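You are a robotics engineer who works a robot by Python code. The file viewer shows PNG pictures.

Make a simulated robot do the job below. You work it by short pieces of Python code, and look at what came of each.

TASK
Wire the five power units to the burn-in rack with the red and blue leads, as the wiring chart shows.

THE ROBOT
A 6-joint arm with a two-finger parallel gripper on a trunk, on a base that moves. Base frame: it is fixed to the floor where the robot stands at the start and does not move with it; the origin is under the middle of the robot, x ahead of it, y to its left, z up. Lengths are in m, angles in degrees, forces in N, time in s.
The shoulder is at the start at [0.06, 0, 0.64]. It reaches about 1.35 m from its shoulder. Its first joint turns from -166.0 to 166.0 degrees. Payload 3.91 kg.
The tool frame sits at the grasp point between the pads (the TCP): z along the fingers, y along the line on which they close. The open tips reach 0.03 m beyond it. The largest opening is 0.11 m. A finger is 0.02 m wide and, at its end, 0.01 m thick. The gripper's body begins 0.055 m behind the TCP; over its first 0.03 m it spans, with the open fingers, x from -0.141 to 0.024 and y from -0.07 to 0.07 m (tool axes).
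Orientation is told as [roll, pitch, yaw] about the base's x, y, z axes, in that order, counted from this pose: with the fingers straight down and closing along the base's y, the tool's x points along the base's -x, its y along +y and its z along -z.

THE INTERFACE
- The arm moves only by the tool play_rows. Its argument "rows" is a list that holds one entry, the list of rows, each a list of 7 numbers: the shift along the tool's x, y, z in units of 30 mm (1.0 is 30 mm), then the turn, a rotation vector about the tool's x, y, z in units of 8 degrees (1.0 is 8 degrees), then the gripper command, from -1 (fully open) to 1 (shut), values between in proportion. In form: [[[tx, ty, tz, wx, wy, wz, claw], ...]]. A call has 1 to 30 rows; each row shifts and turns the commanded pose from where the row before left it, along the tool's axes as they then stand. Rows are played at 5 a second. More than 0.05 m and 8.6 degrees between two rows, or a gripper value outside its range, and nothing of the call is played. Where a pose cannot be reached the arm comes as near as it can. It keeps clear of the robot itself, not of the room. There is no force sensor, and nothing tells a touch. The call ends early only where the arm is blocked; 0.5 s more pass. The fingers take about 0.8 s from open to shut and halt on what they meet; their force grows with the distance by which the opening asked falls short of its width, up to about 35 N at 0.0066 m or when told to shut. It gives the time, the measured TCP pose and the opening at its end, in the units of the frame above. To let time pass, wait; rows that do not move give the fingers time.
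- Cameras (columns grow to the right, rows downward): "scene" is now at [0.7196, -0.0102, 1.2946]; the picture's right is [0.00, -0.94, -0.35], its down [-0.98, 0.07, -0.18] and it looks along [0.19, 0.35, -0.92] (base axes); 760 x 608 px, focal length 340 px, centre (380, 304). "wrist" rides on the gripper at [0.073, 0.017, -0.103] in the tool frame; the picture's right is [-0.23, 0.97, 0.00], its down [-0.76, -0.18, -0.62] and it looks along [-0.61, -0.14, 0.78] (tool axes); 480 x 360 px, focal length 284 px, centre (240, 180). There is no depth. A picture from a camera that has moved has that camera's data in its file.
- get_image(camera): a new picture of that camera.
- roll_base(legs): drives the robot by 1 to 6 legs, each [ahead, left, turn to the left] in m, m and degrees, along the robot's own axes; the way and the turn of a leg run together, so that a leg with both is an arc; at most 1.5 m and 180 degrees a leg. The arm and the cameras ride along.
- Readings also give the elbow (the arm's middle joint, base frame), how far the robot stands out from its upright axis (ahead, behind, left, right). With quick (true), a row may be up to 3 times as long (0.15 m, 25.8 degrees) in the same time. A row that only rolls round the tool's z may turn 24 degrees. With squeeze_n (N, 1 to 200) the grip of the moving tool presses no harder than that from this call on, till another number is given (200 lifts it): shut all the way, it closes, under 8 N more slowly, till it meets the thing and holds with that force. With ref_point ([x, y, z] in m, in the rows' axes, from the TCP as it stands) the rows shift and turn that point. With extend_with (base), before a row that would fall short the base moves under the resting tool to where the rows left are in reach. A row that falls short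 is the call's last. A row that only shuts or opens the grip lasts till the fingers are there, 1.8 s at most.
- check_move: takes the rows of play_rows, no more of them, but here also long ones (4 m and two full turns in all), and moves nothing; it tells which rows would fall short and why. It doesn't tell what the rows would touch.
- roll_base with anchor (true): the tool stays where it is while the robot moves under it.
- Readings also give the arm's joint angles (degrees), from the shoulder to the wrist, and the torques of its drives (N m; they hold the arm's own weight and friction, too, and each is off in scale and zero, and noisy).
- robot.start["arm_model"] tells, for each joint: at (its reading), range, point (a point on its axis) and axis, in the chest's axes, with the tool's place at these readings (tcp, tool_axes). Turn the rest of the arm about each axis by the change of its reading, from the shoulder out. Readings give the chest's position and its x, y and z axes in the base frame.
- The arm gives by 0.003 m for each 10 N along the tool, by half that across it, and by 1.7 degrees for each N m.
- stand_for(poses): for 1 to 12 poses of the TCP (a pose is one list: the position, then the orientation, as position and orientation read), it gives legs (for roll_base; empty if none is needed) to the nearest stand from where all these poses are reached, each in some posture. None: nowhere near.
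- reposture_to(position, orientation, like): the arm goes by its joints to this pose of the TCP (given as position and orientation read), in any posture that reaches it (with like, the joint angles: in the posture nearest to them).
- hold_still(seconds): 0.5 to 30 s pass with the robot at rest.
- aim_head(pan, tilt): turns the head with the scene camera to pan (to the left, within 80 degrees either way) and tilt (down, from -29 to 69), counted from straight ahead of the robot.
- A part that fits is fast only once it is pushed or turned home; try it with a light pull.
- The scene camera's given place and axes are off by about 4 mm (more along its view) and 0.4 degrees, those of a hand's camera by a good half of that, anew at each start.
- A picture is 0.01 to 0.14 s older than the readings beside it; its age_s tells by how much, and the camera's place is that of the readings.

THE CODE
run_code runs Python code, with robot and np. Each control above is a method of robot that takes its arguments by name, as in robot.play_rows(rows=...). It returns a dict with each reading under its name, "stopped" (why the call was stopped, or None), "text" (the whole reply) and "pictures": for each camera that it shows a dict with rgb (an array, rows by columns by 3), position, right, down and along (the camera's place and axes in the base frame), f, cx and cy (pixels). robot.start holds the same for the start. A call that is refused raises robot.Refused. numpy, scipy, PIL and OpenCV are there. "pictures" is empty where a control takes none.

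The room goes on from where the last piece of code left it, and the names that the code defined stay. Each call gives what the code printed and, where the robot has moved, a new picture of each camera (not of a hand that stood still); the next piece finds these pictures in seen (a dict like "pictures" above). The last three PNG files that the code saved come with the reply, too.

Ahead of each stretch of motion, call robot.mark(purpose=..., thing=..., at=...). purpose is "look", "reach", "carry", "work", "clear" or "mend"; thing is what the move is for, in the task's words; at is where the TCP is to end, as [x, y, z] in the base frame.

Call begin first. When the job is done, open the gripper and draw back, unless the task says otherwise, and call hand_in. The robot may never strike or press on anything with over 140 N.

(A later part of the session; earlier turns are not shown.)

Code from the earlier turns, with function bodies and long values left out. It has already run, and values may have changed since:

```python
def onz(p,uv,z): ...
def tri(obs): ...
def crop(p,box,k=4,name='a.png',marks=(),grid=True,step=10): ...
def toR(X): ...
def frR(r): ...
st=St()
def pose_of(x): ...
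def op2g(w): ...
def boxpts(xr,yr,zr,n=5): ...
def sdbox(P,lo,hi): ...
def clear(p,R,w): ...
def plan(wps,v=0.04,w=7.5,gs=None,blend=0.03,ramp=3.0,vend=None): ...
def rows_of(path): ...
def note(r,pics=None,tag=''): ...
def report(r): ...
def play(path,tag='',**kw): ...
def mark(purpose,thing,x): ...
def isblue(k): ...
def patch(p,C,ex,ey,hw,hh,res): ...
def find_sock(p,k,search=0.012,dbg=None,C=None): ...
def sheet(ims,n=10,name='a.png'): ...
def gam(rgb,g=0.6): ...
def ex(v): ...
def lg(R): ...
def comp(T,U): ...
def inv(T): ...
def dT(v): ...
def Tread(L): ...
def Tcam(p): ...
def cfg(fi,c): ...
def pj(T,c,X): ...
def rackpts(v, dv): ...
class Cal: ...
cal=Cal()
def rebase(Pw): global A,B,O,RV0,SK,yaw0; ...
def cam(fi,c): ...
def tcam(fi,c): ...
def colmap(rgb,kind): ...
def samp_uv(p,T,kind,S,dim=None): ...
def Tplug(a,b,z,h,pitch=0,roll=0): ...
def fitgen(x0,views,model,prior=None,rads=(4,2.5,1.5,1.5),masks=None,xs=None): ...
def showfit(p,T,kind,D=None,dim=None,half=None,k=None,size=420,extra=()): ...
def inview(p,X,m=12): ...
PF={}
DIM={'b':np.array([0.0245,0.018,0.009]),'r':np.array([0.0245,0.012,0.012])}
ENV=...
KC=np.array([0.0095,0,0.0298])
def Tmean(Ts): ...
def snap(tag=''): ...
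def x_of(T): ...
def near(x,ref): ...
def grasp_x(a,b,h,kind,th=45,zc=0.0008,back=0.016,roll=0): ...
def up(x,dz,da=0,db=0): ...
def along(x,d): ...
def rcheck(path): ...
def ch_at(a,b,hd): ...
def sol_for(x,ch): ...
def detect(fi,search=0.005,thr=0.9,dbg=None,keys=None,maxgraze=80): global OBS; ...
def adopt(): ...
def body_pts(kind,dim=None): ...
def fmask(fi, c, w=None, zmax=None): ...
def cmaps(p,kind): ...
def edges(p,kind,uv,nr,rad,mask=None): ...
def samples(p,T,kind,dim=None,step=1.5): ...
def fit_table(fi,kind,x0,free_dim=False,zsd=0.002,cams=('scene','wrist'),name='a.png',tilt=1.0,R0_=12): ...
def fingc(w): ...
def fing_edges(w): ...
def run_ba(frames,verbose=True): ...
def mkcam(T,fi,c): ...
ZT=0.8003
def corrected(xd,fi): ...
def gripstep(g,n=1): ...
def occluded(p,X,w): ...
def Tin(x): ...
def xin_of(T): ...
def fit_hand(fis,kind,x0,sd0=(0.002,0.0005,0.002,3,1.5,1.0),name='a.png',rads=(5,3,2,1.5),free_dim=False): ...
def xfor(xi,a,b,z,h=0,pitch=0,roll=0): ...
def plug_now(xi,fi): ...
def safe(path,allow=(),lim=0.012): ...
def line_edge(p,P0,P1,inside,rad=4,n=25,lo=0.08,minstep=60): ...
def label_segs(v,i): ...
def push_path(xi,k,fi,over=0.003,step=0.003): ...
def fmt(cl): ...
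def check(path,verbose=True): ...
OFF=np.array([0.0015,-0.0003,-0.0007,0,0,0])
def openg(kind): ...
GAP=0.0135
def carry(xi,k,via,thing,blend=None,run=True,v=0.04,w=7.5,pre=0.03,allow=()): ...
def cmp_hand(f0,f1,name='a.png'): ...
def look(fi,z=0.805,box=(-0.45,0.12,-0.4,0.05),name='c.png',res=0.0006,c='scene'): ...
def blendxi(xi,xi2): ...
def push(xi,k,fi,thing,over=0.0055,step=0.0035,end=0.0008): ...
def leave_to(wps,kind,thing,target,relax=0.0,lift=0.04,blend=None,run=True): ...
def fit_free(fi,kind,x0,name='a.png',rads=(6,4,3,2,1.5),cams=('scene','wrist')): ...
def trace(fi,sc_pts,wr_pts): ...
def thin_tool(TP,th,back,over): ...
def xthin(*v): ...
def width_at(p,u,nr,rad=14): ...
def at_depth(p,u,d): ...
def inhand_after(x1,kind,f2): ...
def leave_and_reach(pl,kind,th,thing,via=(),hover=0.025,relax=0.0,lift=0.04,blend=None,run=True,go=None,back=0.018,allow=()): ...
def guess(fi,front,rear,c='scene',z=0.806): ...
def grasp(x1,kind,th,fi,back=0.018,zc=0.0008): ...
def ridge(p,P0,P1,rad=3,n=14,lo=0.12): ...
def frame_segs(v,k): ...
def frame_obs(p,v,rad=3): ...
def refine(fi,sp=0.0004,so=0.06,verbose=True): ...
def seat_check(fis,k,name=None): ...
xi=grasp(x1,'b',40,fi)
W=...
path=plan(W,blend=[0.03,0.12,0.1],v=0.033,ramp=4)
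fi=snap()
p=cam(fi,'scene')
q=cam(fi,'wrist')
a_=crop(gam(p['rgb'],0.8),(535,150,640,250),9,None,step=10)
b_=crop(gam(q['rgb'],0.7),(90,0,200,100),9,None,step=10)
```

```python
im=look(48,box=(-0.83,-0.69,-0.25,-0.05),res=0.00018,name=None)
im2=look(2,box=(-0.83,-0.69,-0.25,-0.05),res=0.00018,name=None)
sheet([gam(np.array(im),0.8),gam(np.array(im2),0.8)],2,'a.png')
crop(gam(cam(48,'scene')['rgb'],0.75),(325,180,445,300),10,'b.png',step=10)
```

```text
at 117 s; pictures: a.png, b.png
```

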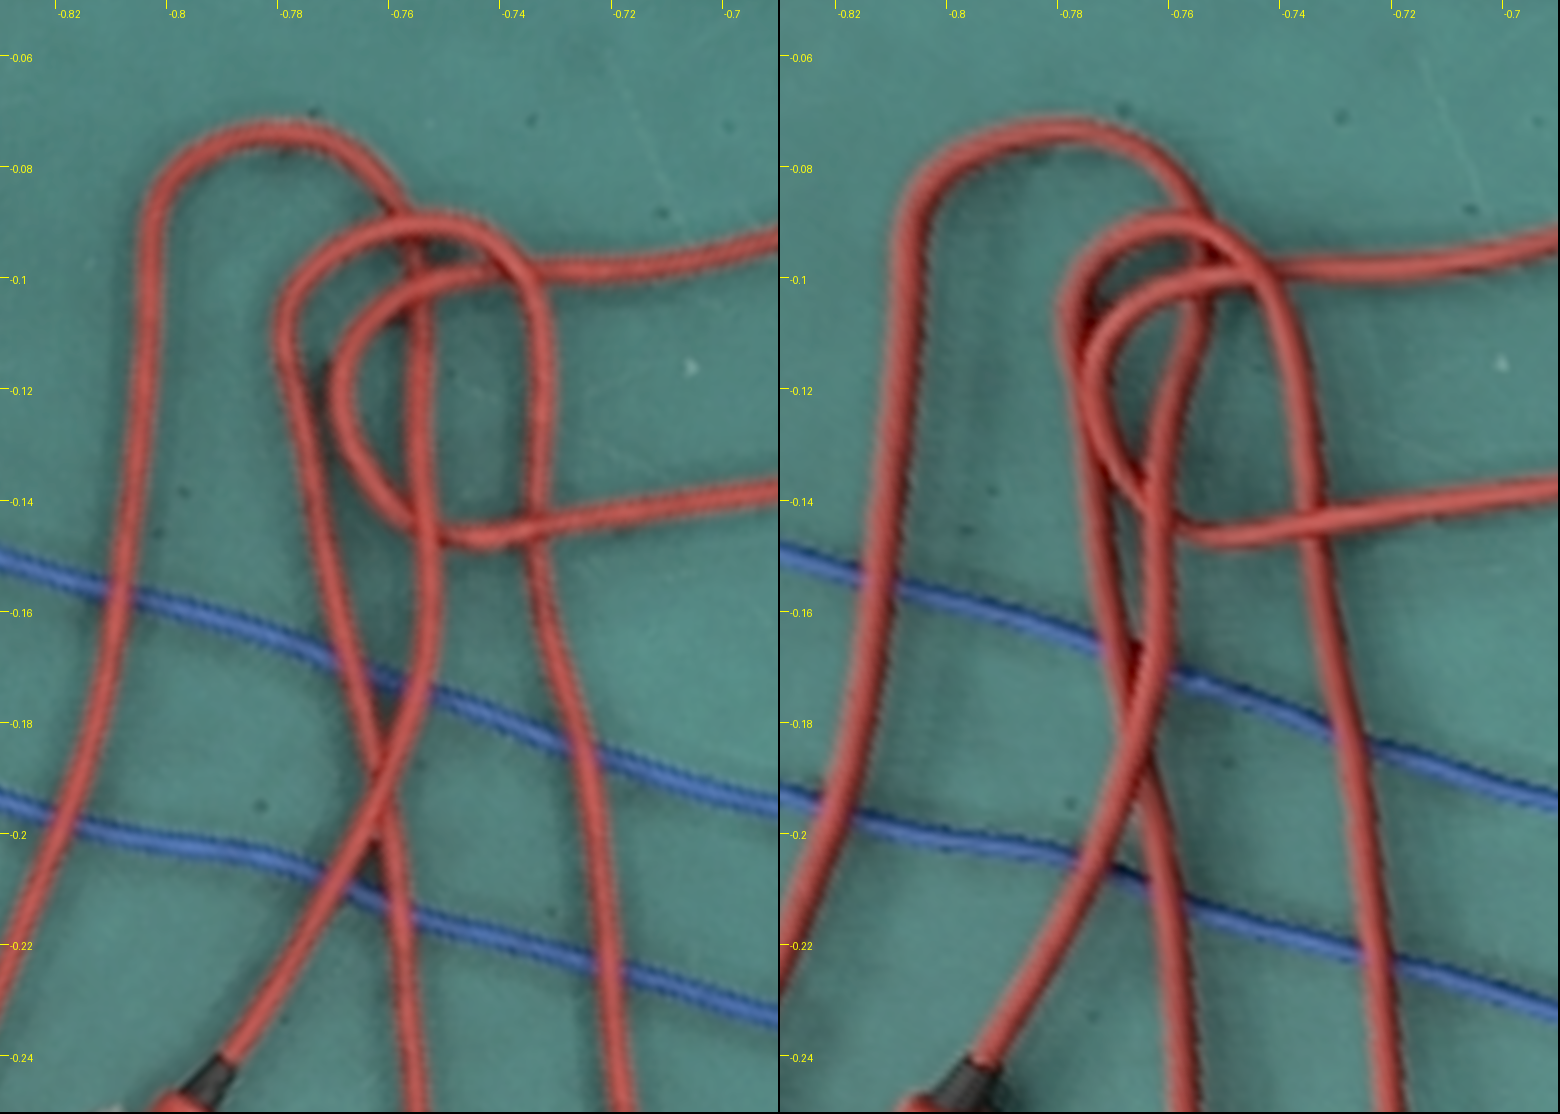

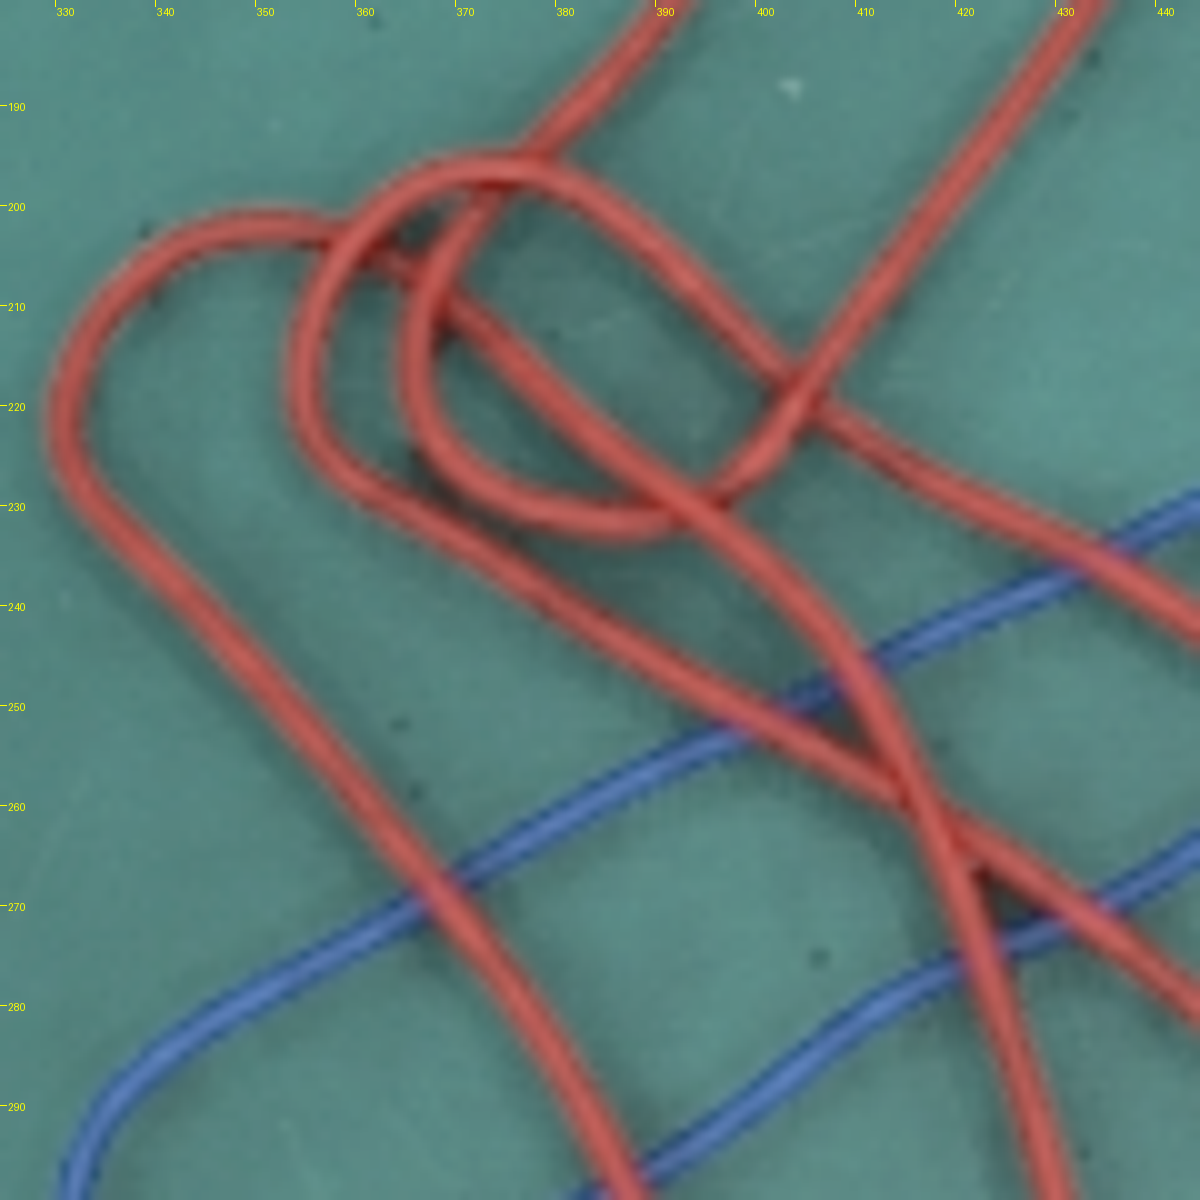

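```python
look(48,box=(-1.2,-0.4,-0.45,0.0),res=0.0007,name='c.png')
print(KC,OFF,GAP,DIM,ENV)
P=trace(48,[(553,160),(556,190),(565,203),(575,208),(582,204),(582,190),(576,160)],[(165,60),(147,35),(135,27),(123,24),(119,26),(122,30),(135,42),(160,66)])
print(np.round(toR(tri([(cam(48,'scene'),(595,190)),(cam(48,'wrist'),(117,38))])[0]),4))
print(robot.start['arm_model'])
```

```text
[0.0095 0.     0.0298] [ 0.0015 -0.0003 -0.0007  0.      0.      0.    ] 0.0135 {'b': array([0.026, 0.018, 0.01 ]), 'r': array([0.026 , 0.0118, 0.0118])} {'table': ((-0.365, -0.11, 0.7), (0.4, 1.5, 0.8003)), 'units': ((0, 0.036, 0.7), (0.08, 0.745, 0.858)), 'rack': ((0.0747, 0, 0.7), (0.3, 0.78, 1.0)), 'chart': ((0.109, 0.17, 1.015), (0.3, 0.61, 1.4)), 'wall': ((-2, -0.5, 0), (1, -0.12, 3)), 'tray': ((-0.35, 0.92, 0.7), (-0.05, 1.4, 0.84)), 'foot': ((0.09, 0.17, 0.99), (0.3, 0.61, 1.006))}
(553, 160) [-0.227  0.583  0.839] 0.0
(556, 190) [-0.252  0.598  0.824] 0.0
(565, 203) [-0.268  0.667  0.916] 0.0
(575, 208) [-0.282  0.593  0.812] 0.1
(582, 204) [-0.284  0.583  0.812] 0.0
(582, 190) [-0.275  0.534  0.764] 0.0
(576, 160) [-0.236  0.415  0.651] 0.1
[-0.2847  0.559   0.8109]
{'at': [4.31, -2.01, 0.0, 73.57, -0.06, 108.31, -4.36], 'range': [[-164.0, 164.0], [-84.0, 118.0], [0.0, 0.0], [2.0, 147.0], [-164.0, 164.0], [-115.0, 115.0], [-172.0, 172.0]], 'point': [[-0.0013, 0.0001, -0.1493], [-0.0017, 0.0001, 0.0007], [-0.0084, 0.0006, 0.1784], [0.022, -0.0017, 0.5948], [0.1728, -0.0131, 0.6945], [0.5245, -0.0396, 0.8131], [0.5248, -0.0397, 0.7431]], 'axis': [[0.0027, -0.0001, -1.0], [0.0752, 0.9972, 0.0001], [0.0, 0.0, 0.0], [0.0752, 0.9972, 0.0001], [0.9451, -0.0713, 0.3188], [0.0755, 0.9971, -0.0009], [0.0049, -0.0013, -1.0]], 'slides': [False, False, False, False, False, False, False], 'tcp':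 [0.5255, -0.0399, 0.6081], 'tool_axes': [[-1.0, -0.0005, -0.0049], [-0.0005, 1.0, -0.0013], [0.0049, -0.0013, -1.0]]}
at 117 s; pictures: c.png
```

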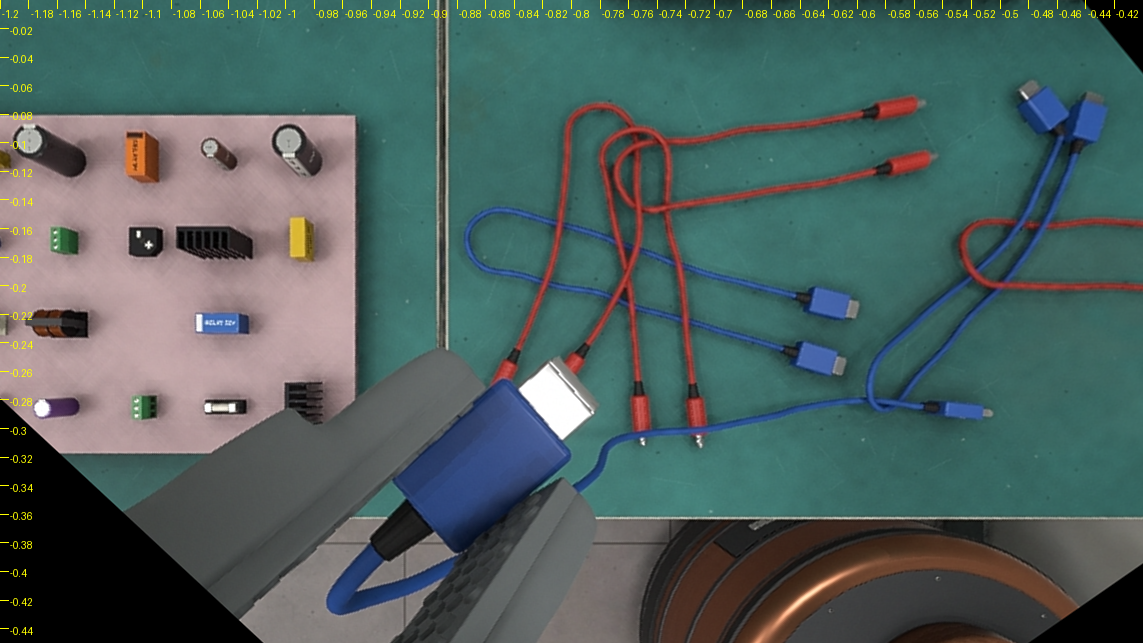

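```python
def xE(xi,a,b,z,h): return xfor(xi,a+0.035*np.cos(np.radians(h)),b+0.035*np.sin(np.radians(h)),z,h)
W=[xE(xi,-0.315,.70,1.165,-55),xE(xi,-0.37,.60,1.15,-62),xE(xi,-0.365,.47,1.04,-75)]
path=plan(W,blend=[0.06,0.06],v=0.032,ramp=3.5)
safe(path);rcheck(path)
mark('mend','blue lead: lay it down to free its other plug from the loop',xE(xi,-0.305,.30,.806,-80))
play(path,'lay');fi=snap()
look(fi,box=(-0.8,-0.25,-0.45,0.0),res=0.0006,name='c.png',c='wrist')
```

```text
rows 19 jm 2.6 dq 3.8 j5min 105 q [-66 -11 107 -34 105 119] {}
every row is in reach
#49 t=120.8 stop=None err mm(a,b,z) [ 0.61 -1.63  0.26] deg [-0.13  0.42  0.15] open 0.0169 tq [-0.8, -13.82, -0.31, -19.96, -1.05, 0.47, 0.13]
snap 49 vs cmd [ 1.64 -1.75  0.29] [-0.19  0.39  0.17]
at 121 s; pictures: scene, wrist, c.png
```

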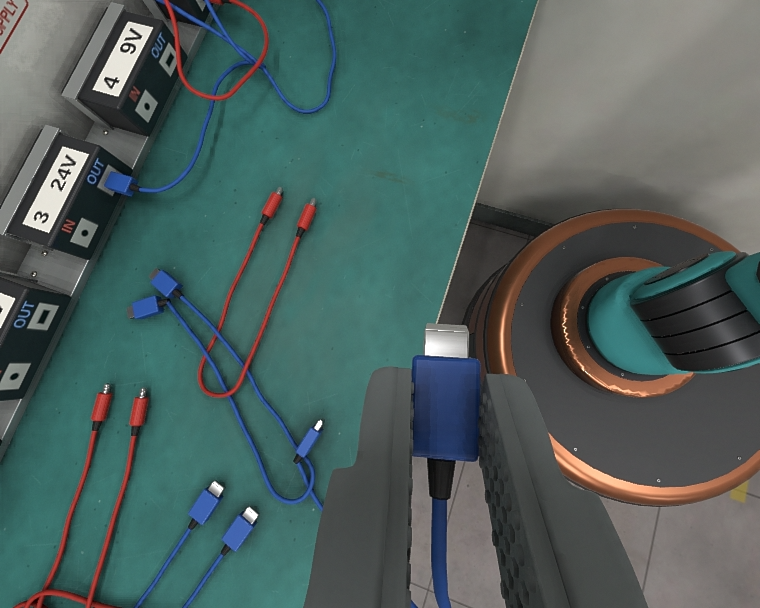

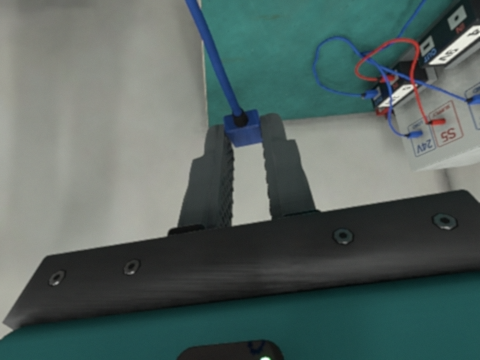

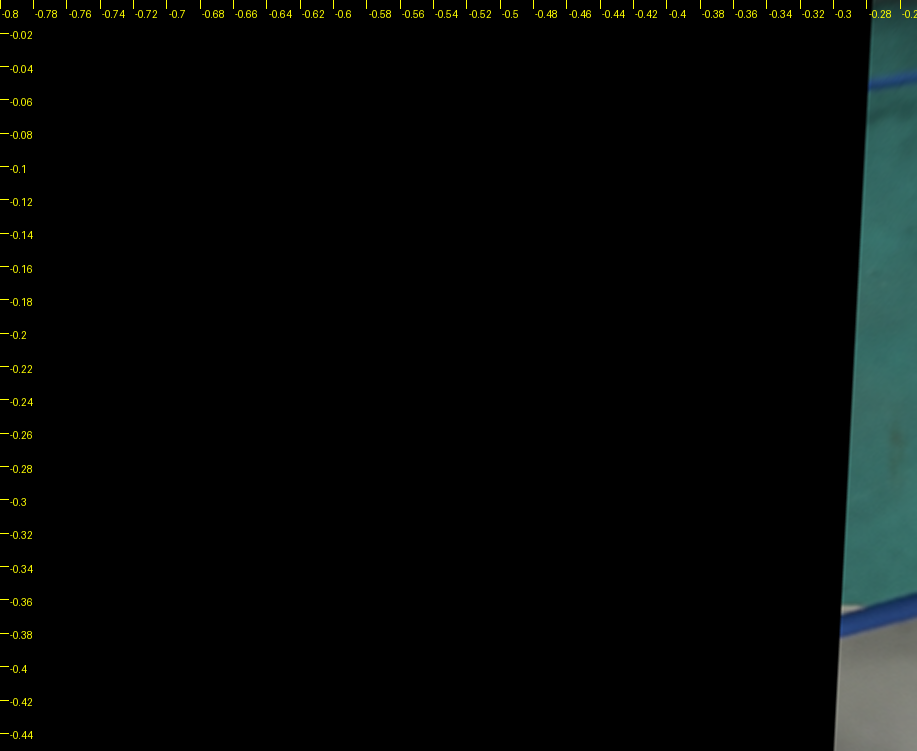

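```python
p=cam(fi,'scene')
crop(gam(p['rgb'],0.7),(235,395,345,530),9,'a.png',step=10)
look(fi,box=(-0.7,-0.28,-0.40,0.0),res=0.0004,name='c.png')
```

```text
at 121 s; pictures: a.png, c.png
```

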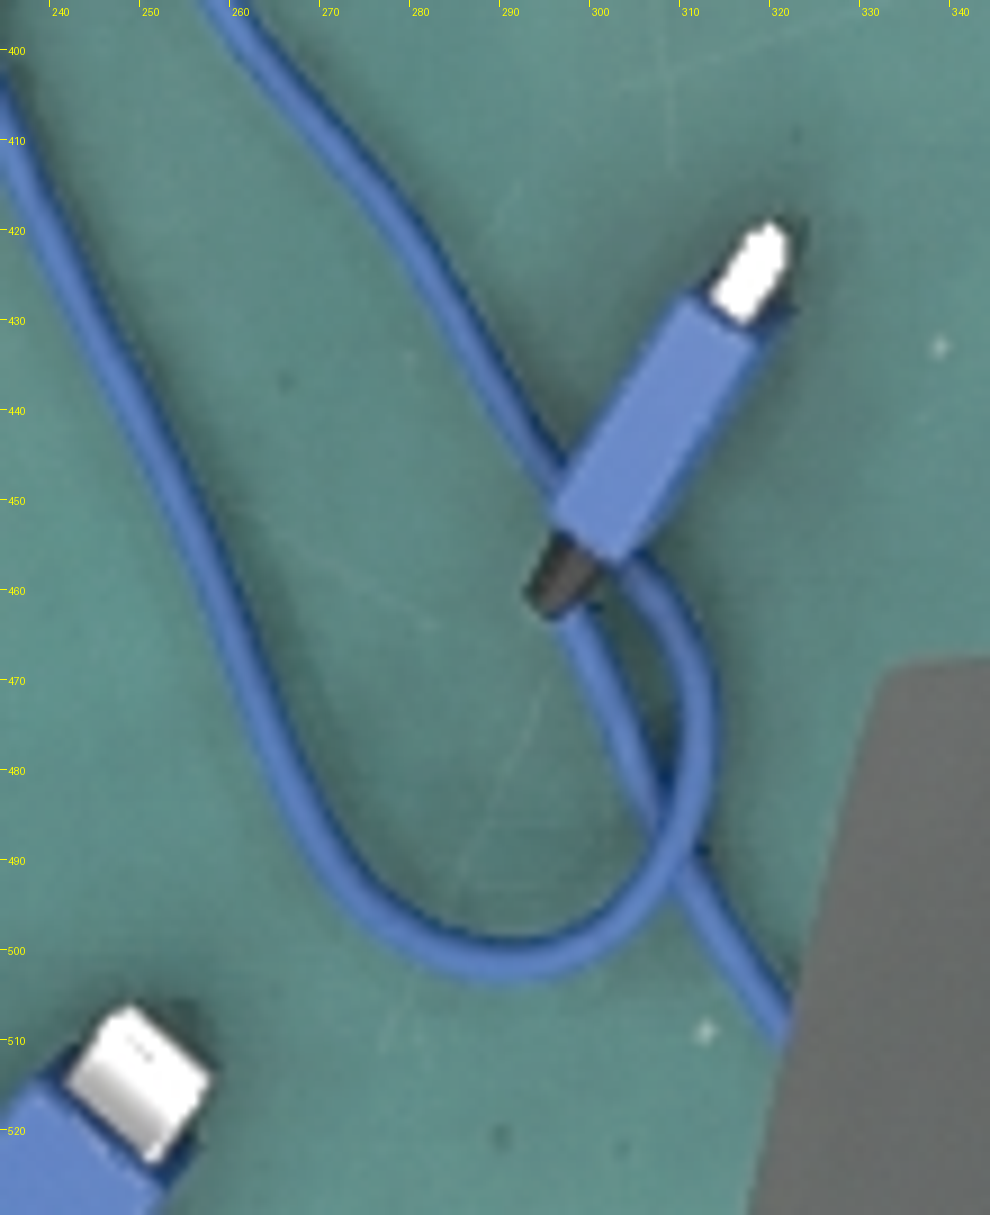

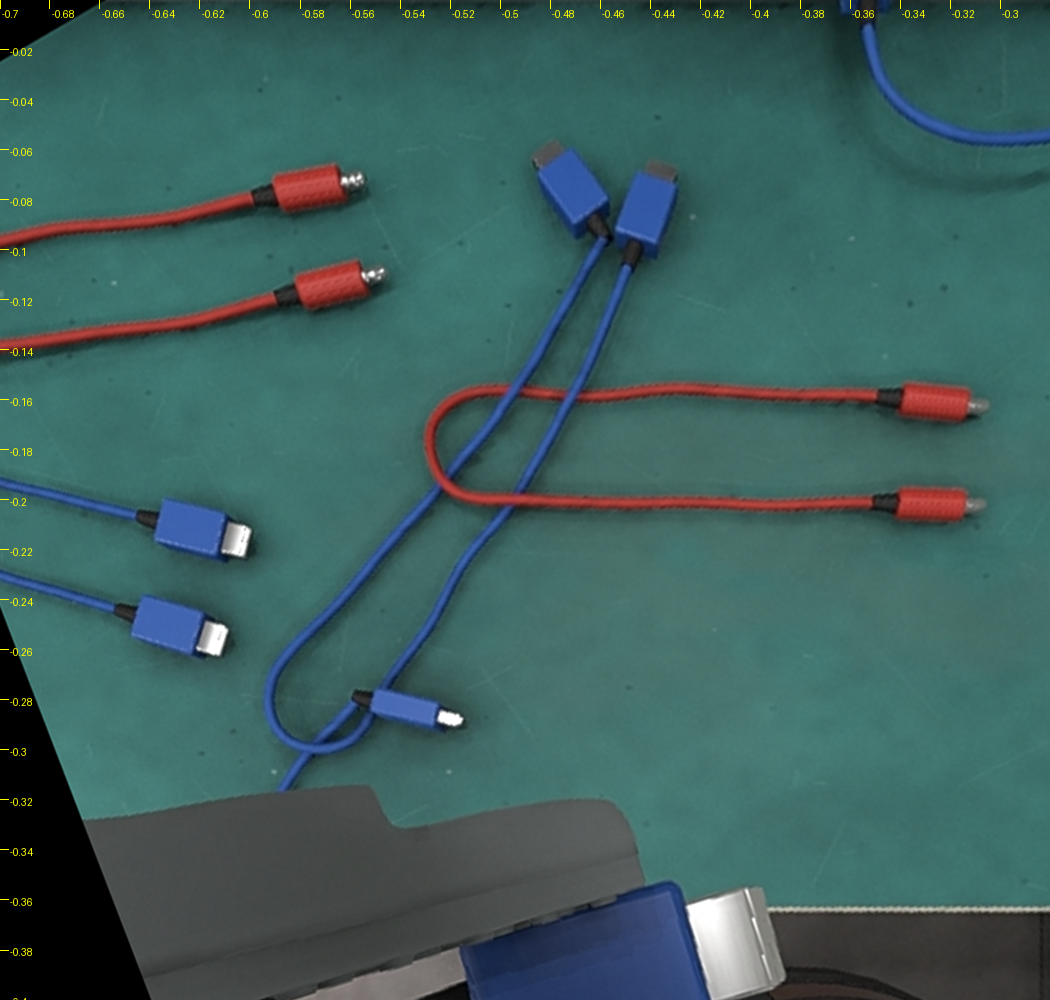

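```python
xe=xE(xi,-0.285,.205,.8058,-85)
W=[xE(xi,-0.30,.36,1.03,-80),xE(xi,-0.285,.225,.85,-85),xe-OFF]
path=plan(W,blend=[0.06,0.02],v=0.032,ramp=3.5)
safe(path,allow=('fing-table',));rcheck(path)
mark('mend','blue lead: lay it down to free its other plug from the loop',xe)
play(path,'setdown');fi=snap()
print(np.round(plug_now(xi,fi),4))
```

```text
rows 16 jm 10.0 dq 3.8 j5min 71 q [-31 -10 131 -42  71 116] {'fing-table': 0.0021}
every row is in reach
#50 t=124.6 stop=None err mm(a,b,z) [ 2.62 -1.04 -0.24] deg [0.07 0.14 0.11] open 0.0169 tq [-0.28, -14.02, -0.16, -18.62, -1.01, 0.31, 0.05]
snap 50 vs cmd [ 2.05 -1.82 -0.18] [0.06 0.14 0.09]
[ -0.2814   0.1686   0.8063 -84.9065  -0.0714  -0.1379]
at 125 s; pictures: scene, wrist
```

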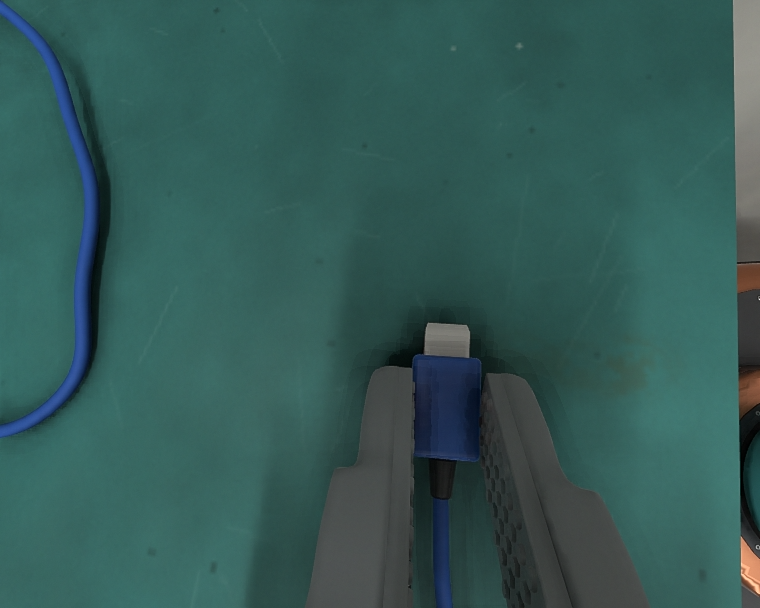

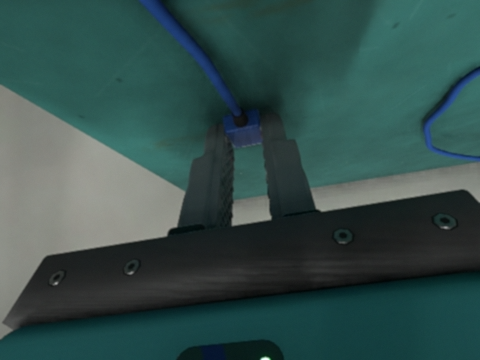

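```python
PF['Bn1']=np.r_[plug_now(xi,fi)]
g1=op2g(0.03)
w1=up(along(st.x,-0.015),0.035)
xv=np.array([-0.272,0.605,0.90,-100,36,0])
x0=st.x.copy();g0=st.g;st.g=g1
path=plan([w1,np.array([-0.28,0.42,0.92,-92,38,0]),xv],blend=[0.03,0.1],gs=[g1]*3)
st.g=g0
safe(path,allow=('fing-table',));rcheck(path)
mark('clear','let go of the blue plug',w1)
play(np.array([np.r_[x0,g1]]),'open')
mark('mend','blue lead: its plug caught in the loop of the other blue lead',[-0.278,0.55,0.833])
play(path,'way');fi=snap()
look(fi,box=(-0.7,-0.28,-0.40,-0.1),res=0.0004,name='c.png')
```

```text
rows 14 jm 15.3 dq 4.4 j5min 72 q [-64  10 100 -20 100 148] {'fing-table': 0.0086}
every row is in reach
#51 t=125.9 stop=None err mm(a,b,z) [ 2.46 -0.88 -1.44] deg [0.07 0.21 0.14] open 0.0296 tq [-0.84, -13.29, -0.31, -18.69, -0.89, 0.47, 0.1]
#52 t=129.2 stop=None err mm(a,b,z) [ 0.8  -1.31 -0.8 ] deg [-0.31 -0.03  0.22] open 0.0296 tq [0.0, -34.17, -0.33, -19.24, -0.57, 0.68, 0.05]
snap 52 vs cmd [ 0.12 -1.14 -0.19] [-0.35 -0.02  0.19]
at 129 s; pictures: scene, wrist, c.png
```

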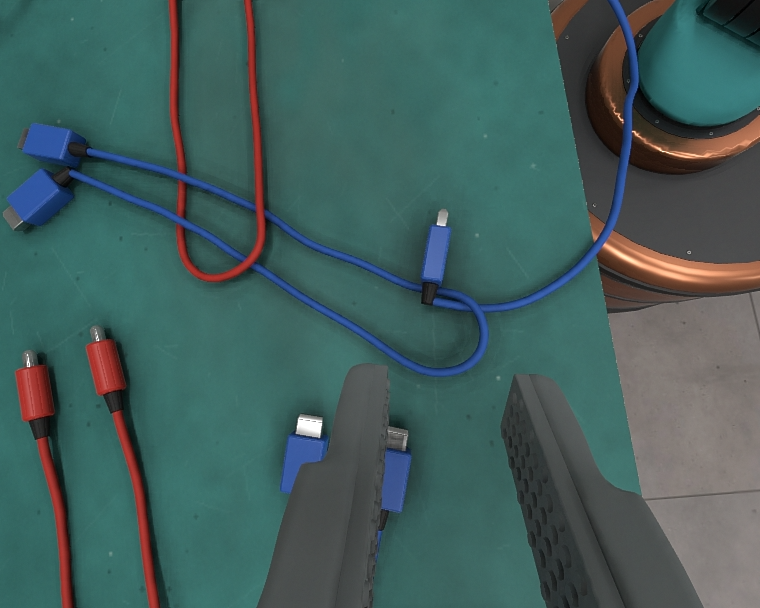

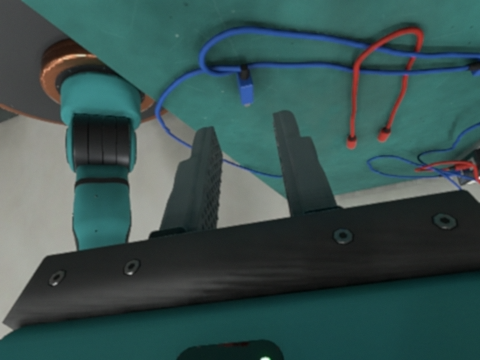

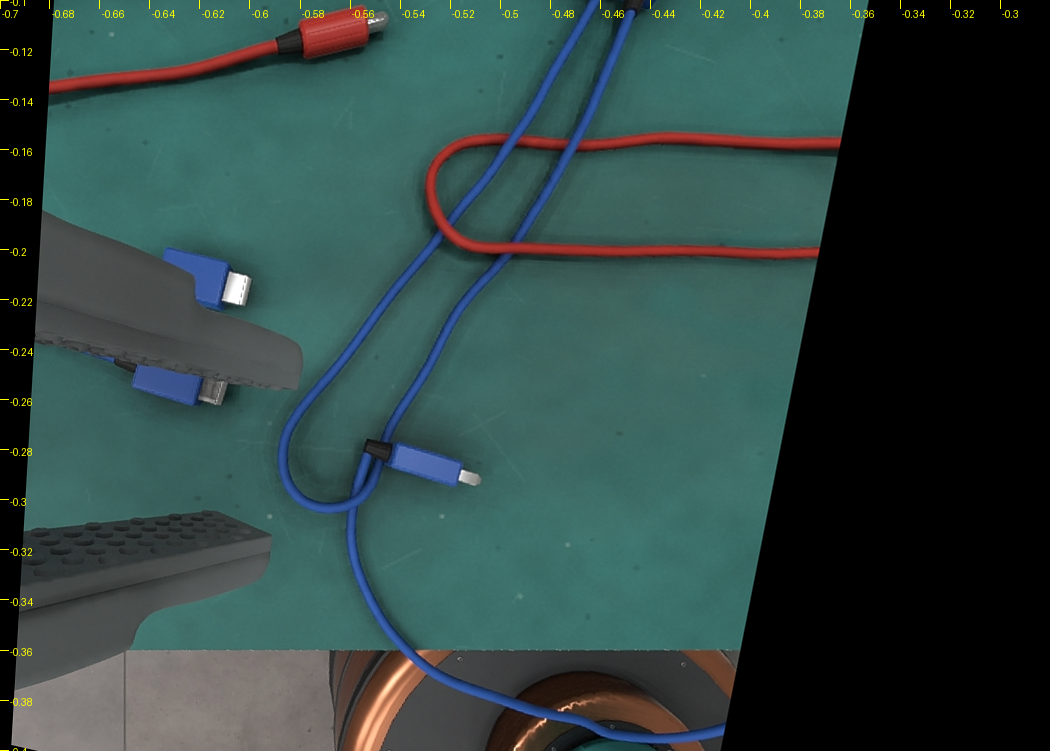

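```python
q=cam(fi,'wrist');p=cam(fi,'scene')
crop(gam(q['rgb'],0.7),(140,10,320,200),6,'b.png',step=10)
P=trace(fi,[(545,290),(598,245),(618,195),(627,130),(634,70),(616,5)],[(215,70),(195,72),(175,82),(160,100),(158,115),(170,135),(193,148),(225,160),(255,172),(280,177)])
g=guess(fi,(439,226),(433,283),z=0.818);print(g)
xb2=fit_free(fi,'b',[g[0],g[1],0.8095,g[2],0,90])
```

```text
(545, 290) [-0.335  0.554  0.802] 0.1
(598, 245) [-0.362  0.536  0.804] 0.0
(618, 195) [-0.371  0.515  0.812] 0.1
(627, 130) [-0.393  0.475  0.794] 0.0
(634, 70) [-0.42   0.426  0.771] 0.0
(616, 5) [-0.669  0.069  0.444] 0.3
(np.float64(-0.2871533864310124), np.float64(0.5208248909188413), np.float64(-103.21005439301989))
plug [-0.2883  0.5192  0.8098] [-106.7    9.3   89.7] sd [0.05 0.08 0.2 ] [0.2 0.5 0.2] e 0.12 [90, 44]
at 129 s; pictures: b.png, a.png
```

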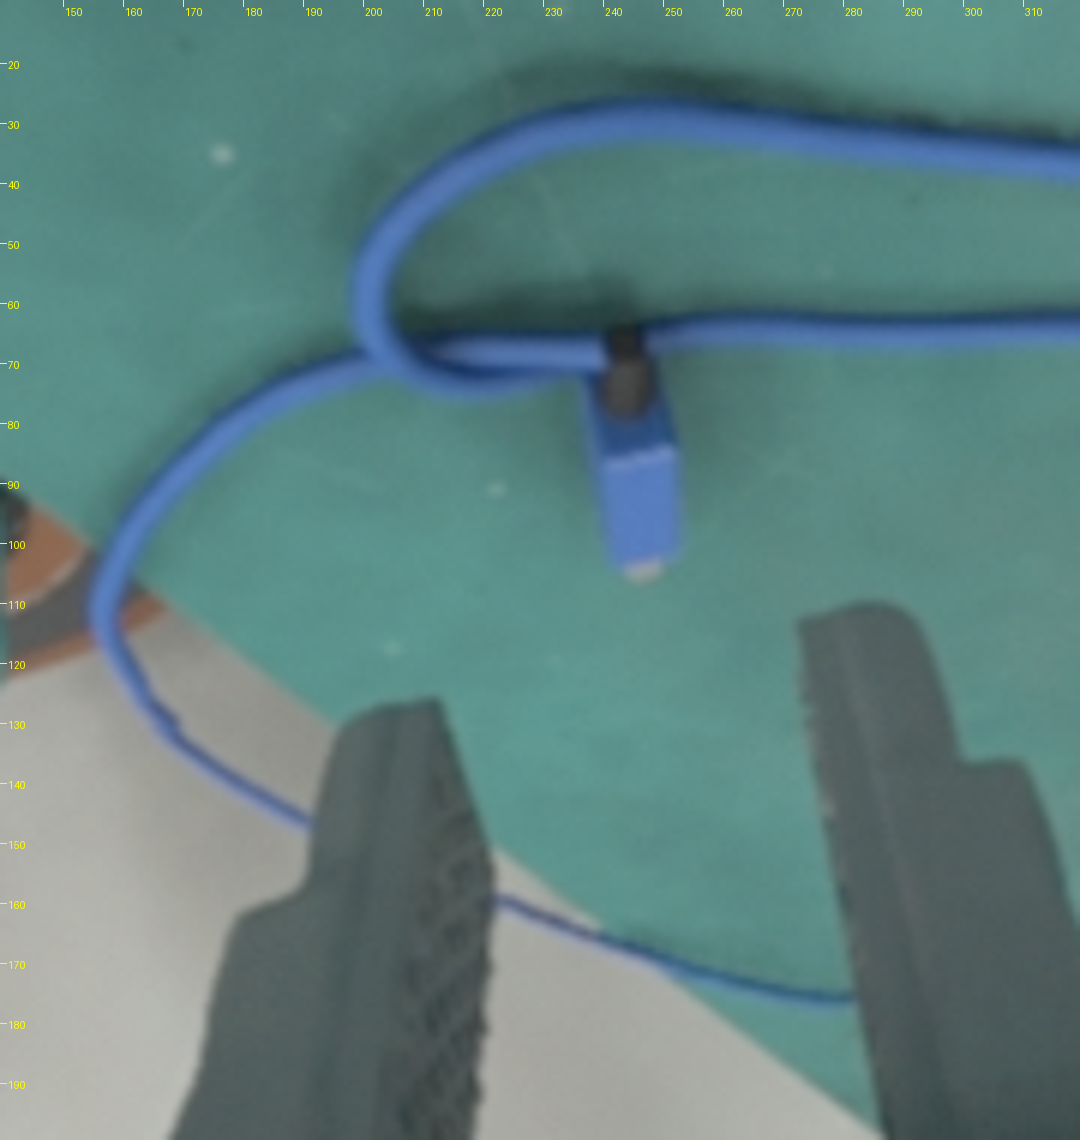

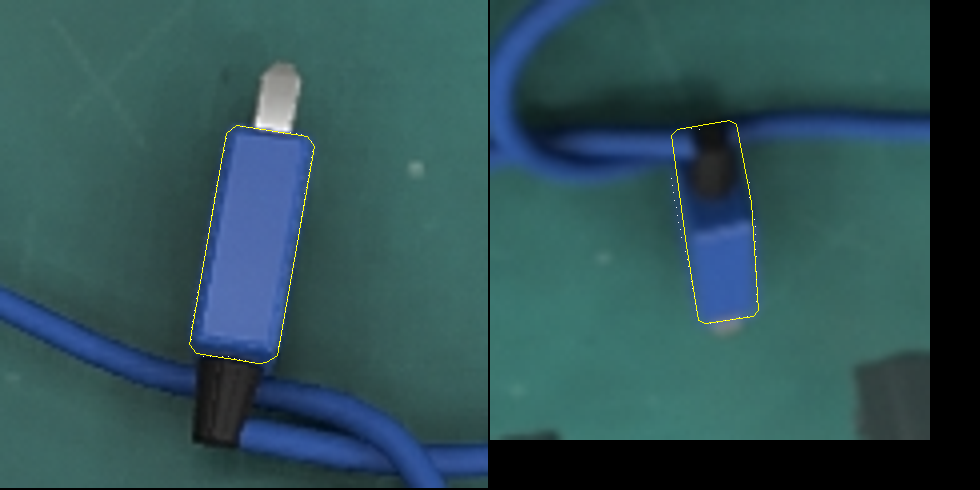

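```python
th=36
xg=corrected(near(grasp_x(xb2[0],xb2[1],xb2[3],'b',th,zc=0.0015,back=0.013),st.x[3]),fi)
g1=op2g(0.022)
path=plan([up(xg,0.028),xg],v=0.022,ramp=2.5,blend=0.015,gs=[g1,g1]);path=np.vstack([path,np.r_[xg,g1],np.r_[xg,1.0]])
safe(path,allow=('fing-table',))
mark('mend','blue lead: its plug caught in the loop of the other blue lead',xg)
r=play(path,'grasp');f2=snap()
```

```text
rows 10 jm 15.5 dq 2.0 j5min 93 q [-60   9 110 -18  93 152] {'fing-table': 0.0011}
#53 t=131.6 stop=None err mm(a,b,z) [-0.31 -0.21  0.02] deg [-0.12  0.42  0.18] open 0.0087 tq [0.28, -32.07, -0.51, -18.08, -0.51, 0.72, 0.04]
snap 53 vs cmd [ 0.93 -1.07  0.12] [-0.15  0.4   0.13]
at 132 s; pictures: scene, wrist
```

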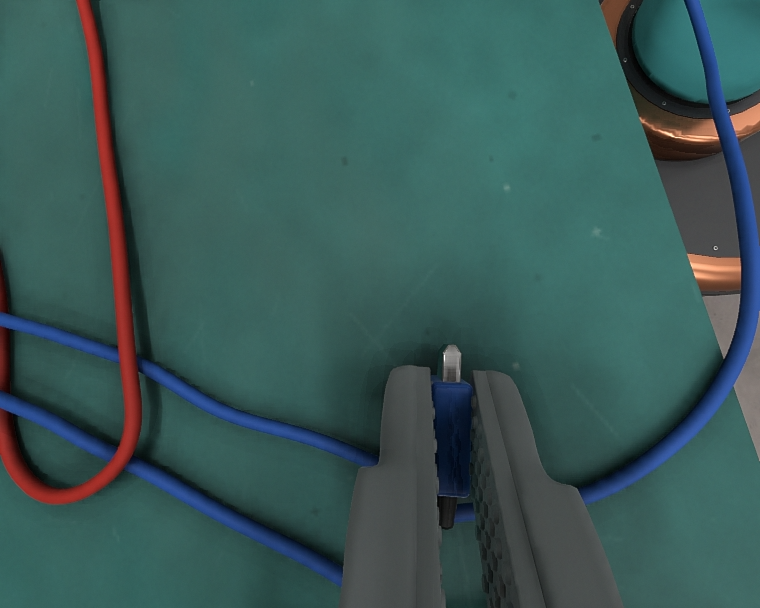

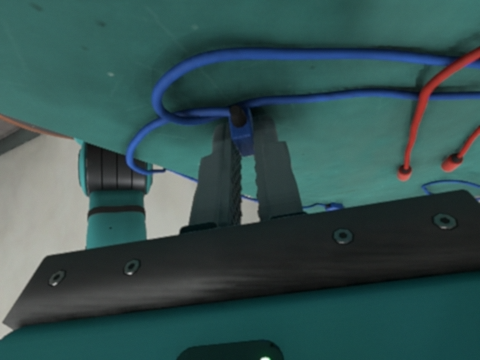

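```python
def xR(a,b,h,dz): return grasp_x(a+0.035*np.cos(np.radians(h)),b+0.035*np.sin(np.radians(h)),h,'b',36,zc=0.0015+dz,back=0.013)-OFF
W=[xR(-0.278,.554,-104,0.009),xR(-0.277,.564,-65,0.009),xR(-0.277,.567,-30,0.008)]
path=plan(W,v=0.012,blend=0.006,ramp=2.5);safe(path,allow=('fing-table',))
mark('mend','blue lead: set its plug inside the loop',xR(-0.277,.567,-30,0))
play(path,'inloop');fi=snap()
look(fi,box=(-0.64,-0.44,-0.34,-0.16),res=0.0003,name='c.png',z=0.802,c='wrist')
```

```text
rows 14 jm 20.3 dq 4.9 j5min 59 q [-66  -2 122 -42  59  99] {'fing-table': 0.0032}
#54 t=134.7 stop=None err mm(a,b,z) [ 0.35 -0.59 -0.39] deg [-0.33  0.07 -0.17] open 0.0087 tq [0.05, -22.07, -0.18, -19.02, -0.95, 0.22, 0.18]
snap 54 vs cmd [ 0.24 -1.17 -0.69] [-0.31  0.06 -0.06]
at 135 s; pictures: scene, wrist, c.png
```

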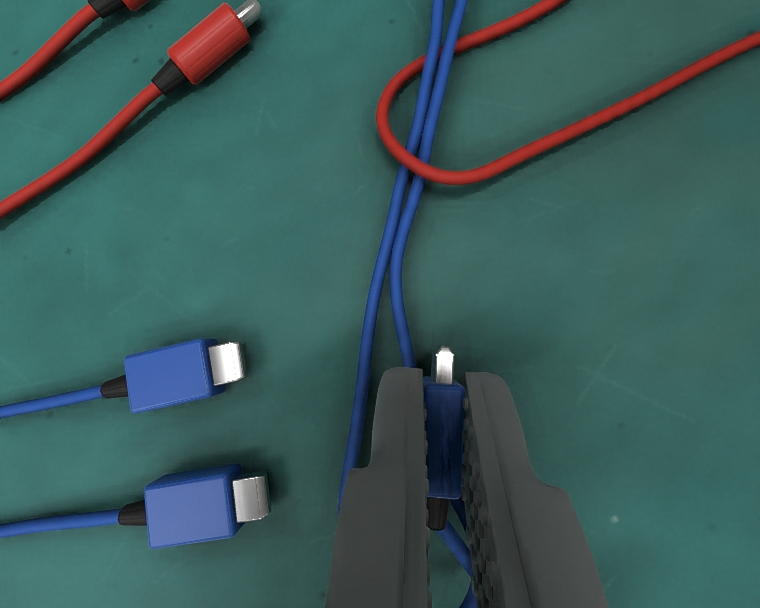

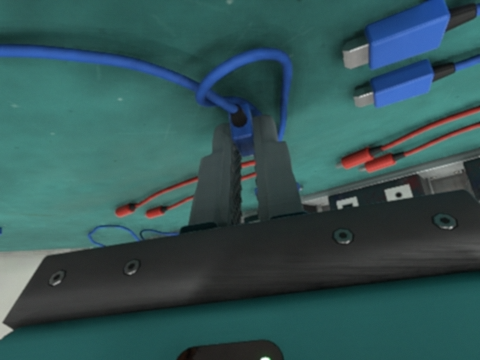

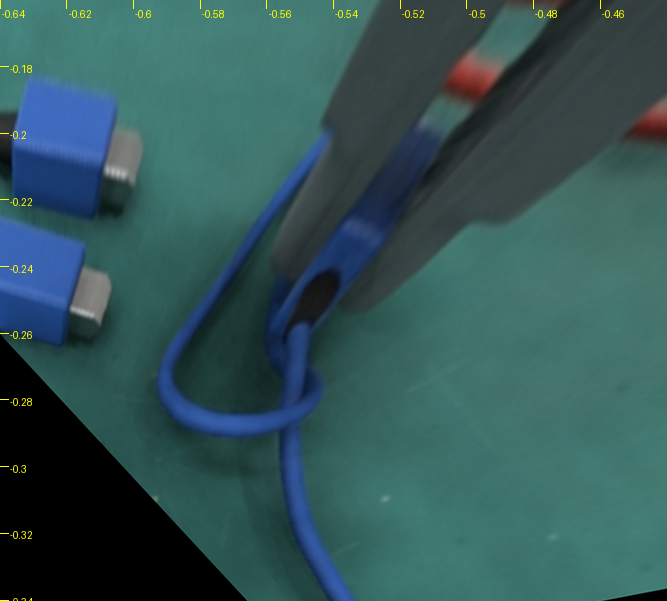

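```python
p=cam(fi,'scene');q=cam(fi,'wrist')
a_=crop(gam(p['rgb'],0.55),(330,300,520,608),3,None,step=20)
b_=crop(gam(q['rgb'],0.55),(180,35,310,185),6,None,step=10)
sheet([np.array(a_),np.array(b_)],2,'a.png')
print('R',[np.round(toR(onz(p,u,0.8022))[:2],4) for u in [(421,178),(403,230),(397,270),(400,320),(410,362)]])
print('L',[np.round(toR(onz(p,u,0.8022))[:2],4) for u in [(404,172),(388,240),(374,300),(363,370),(354,440),(345,490)]])
print(x_of(cal.T[fi]), toR(cal.T[fi][0]+cal.T[fi][1]@KC))
```

```text
R [array([-0.1906,  0.5238]), array([-0.2034,  0.5369]), array([-0.2142,  0.5446]), array([-0.2288,  0.551 ]), array([-0.2418,  0.5541])]
L [array([-0.1861,  0.5277]), array([-0.2041,  0.5427]), array([-0.2195,  0.5554]), array([-0.2375,  0.5683]), array([-0.2552,  0.5802]), array([-0.2671,  0.5891])]
[ -0.2677   0.56     0.8395 -30.0589  36.1022  -0.3026] [-0.2592  0.555   0.8098]
at 135 s; pictures: a.png
```

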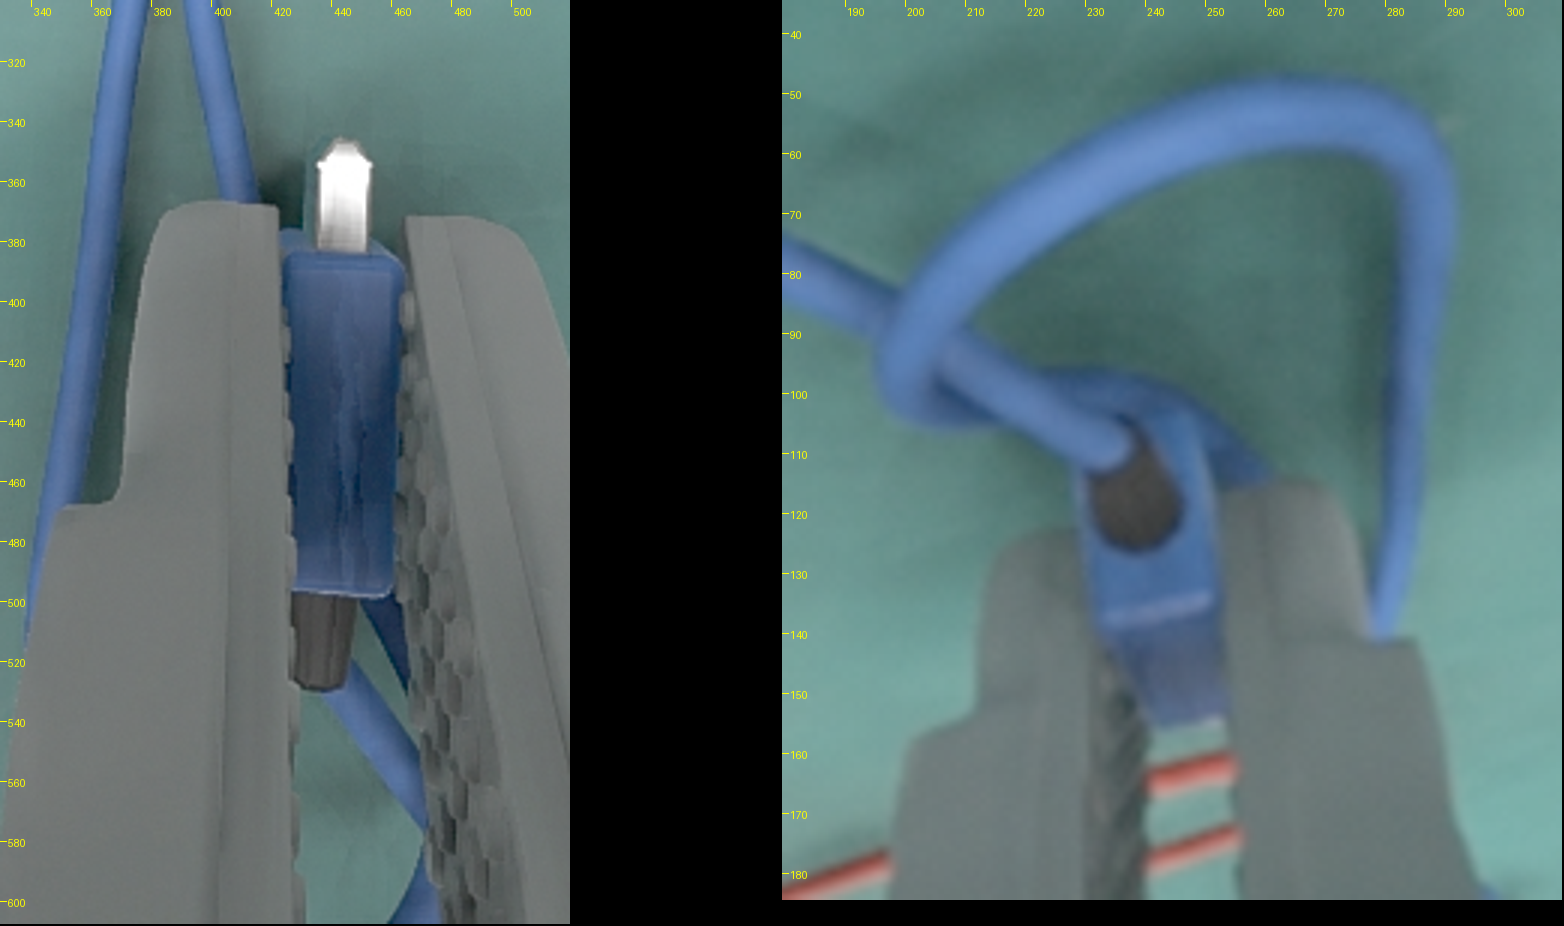

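```python
Tin2=comp(inv(cal.T[53]),Tplug(xb2[0],xb2[1],ZT+0.009,xb2[3],0,90))
def xF(a,b,zb,h,pit):
    z=ZT+zb+0.009*np.cos(np.radians(pit))
    return near(x_of(comp(Tplug(a,b,z,h,pit,90),inv(Tin2))),h)
print(xF(-0.248,.549,.008,-30,0), st.x)
W=[corrected(xF(*k),fi) for k in [(-0.247,.557,.010,-15,-6),(-0.247,.565,.009,-6,-15),(-0.247,.565,.0012,-8,-18)]]
path=plan(W,v=0.008,blend=0.003,ramp=2);safe(path,allow=('fing-table',))
play(path,'dip');fi=snap()
p=cam(fi,'scene');q=cam(fi,'wrist')
sheet([np.array(crop(gam(p['rgb'],0.55),(330,250,550,608),3,None,step=20)),np.array(crop(gam(q['rgb'],0.55),(170,25,320,185),6,None,step=10))],2,'a.png')
```

```text
[ -0.2676   0.5612   0.8398 -30.0586  35.9277  -0.459 ] [ -0.268    0.5612   0.8402 -30.      36.       0.    ]
rows 7 jm 24.7 dq 11.3 j5min 51 q [-59  -3 119 -17  53  57] {'fing-table': 0.0073}
#55 t=136.5 stop=None err mm(a,b,z) [-0.07 -1.5   0.91] deg [-0.12  0.26  0.13] open 0.0087 tq [0.08, -20.58, -0.1, -19.25, -0.43, -0.49, 0.08]
snap 55 vs cmd [ 0.69 -1.55  0.53] [-0.15  0.19  0.1 ]
at 137 s; pictures: scene, wrist, a.png
```

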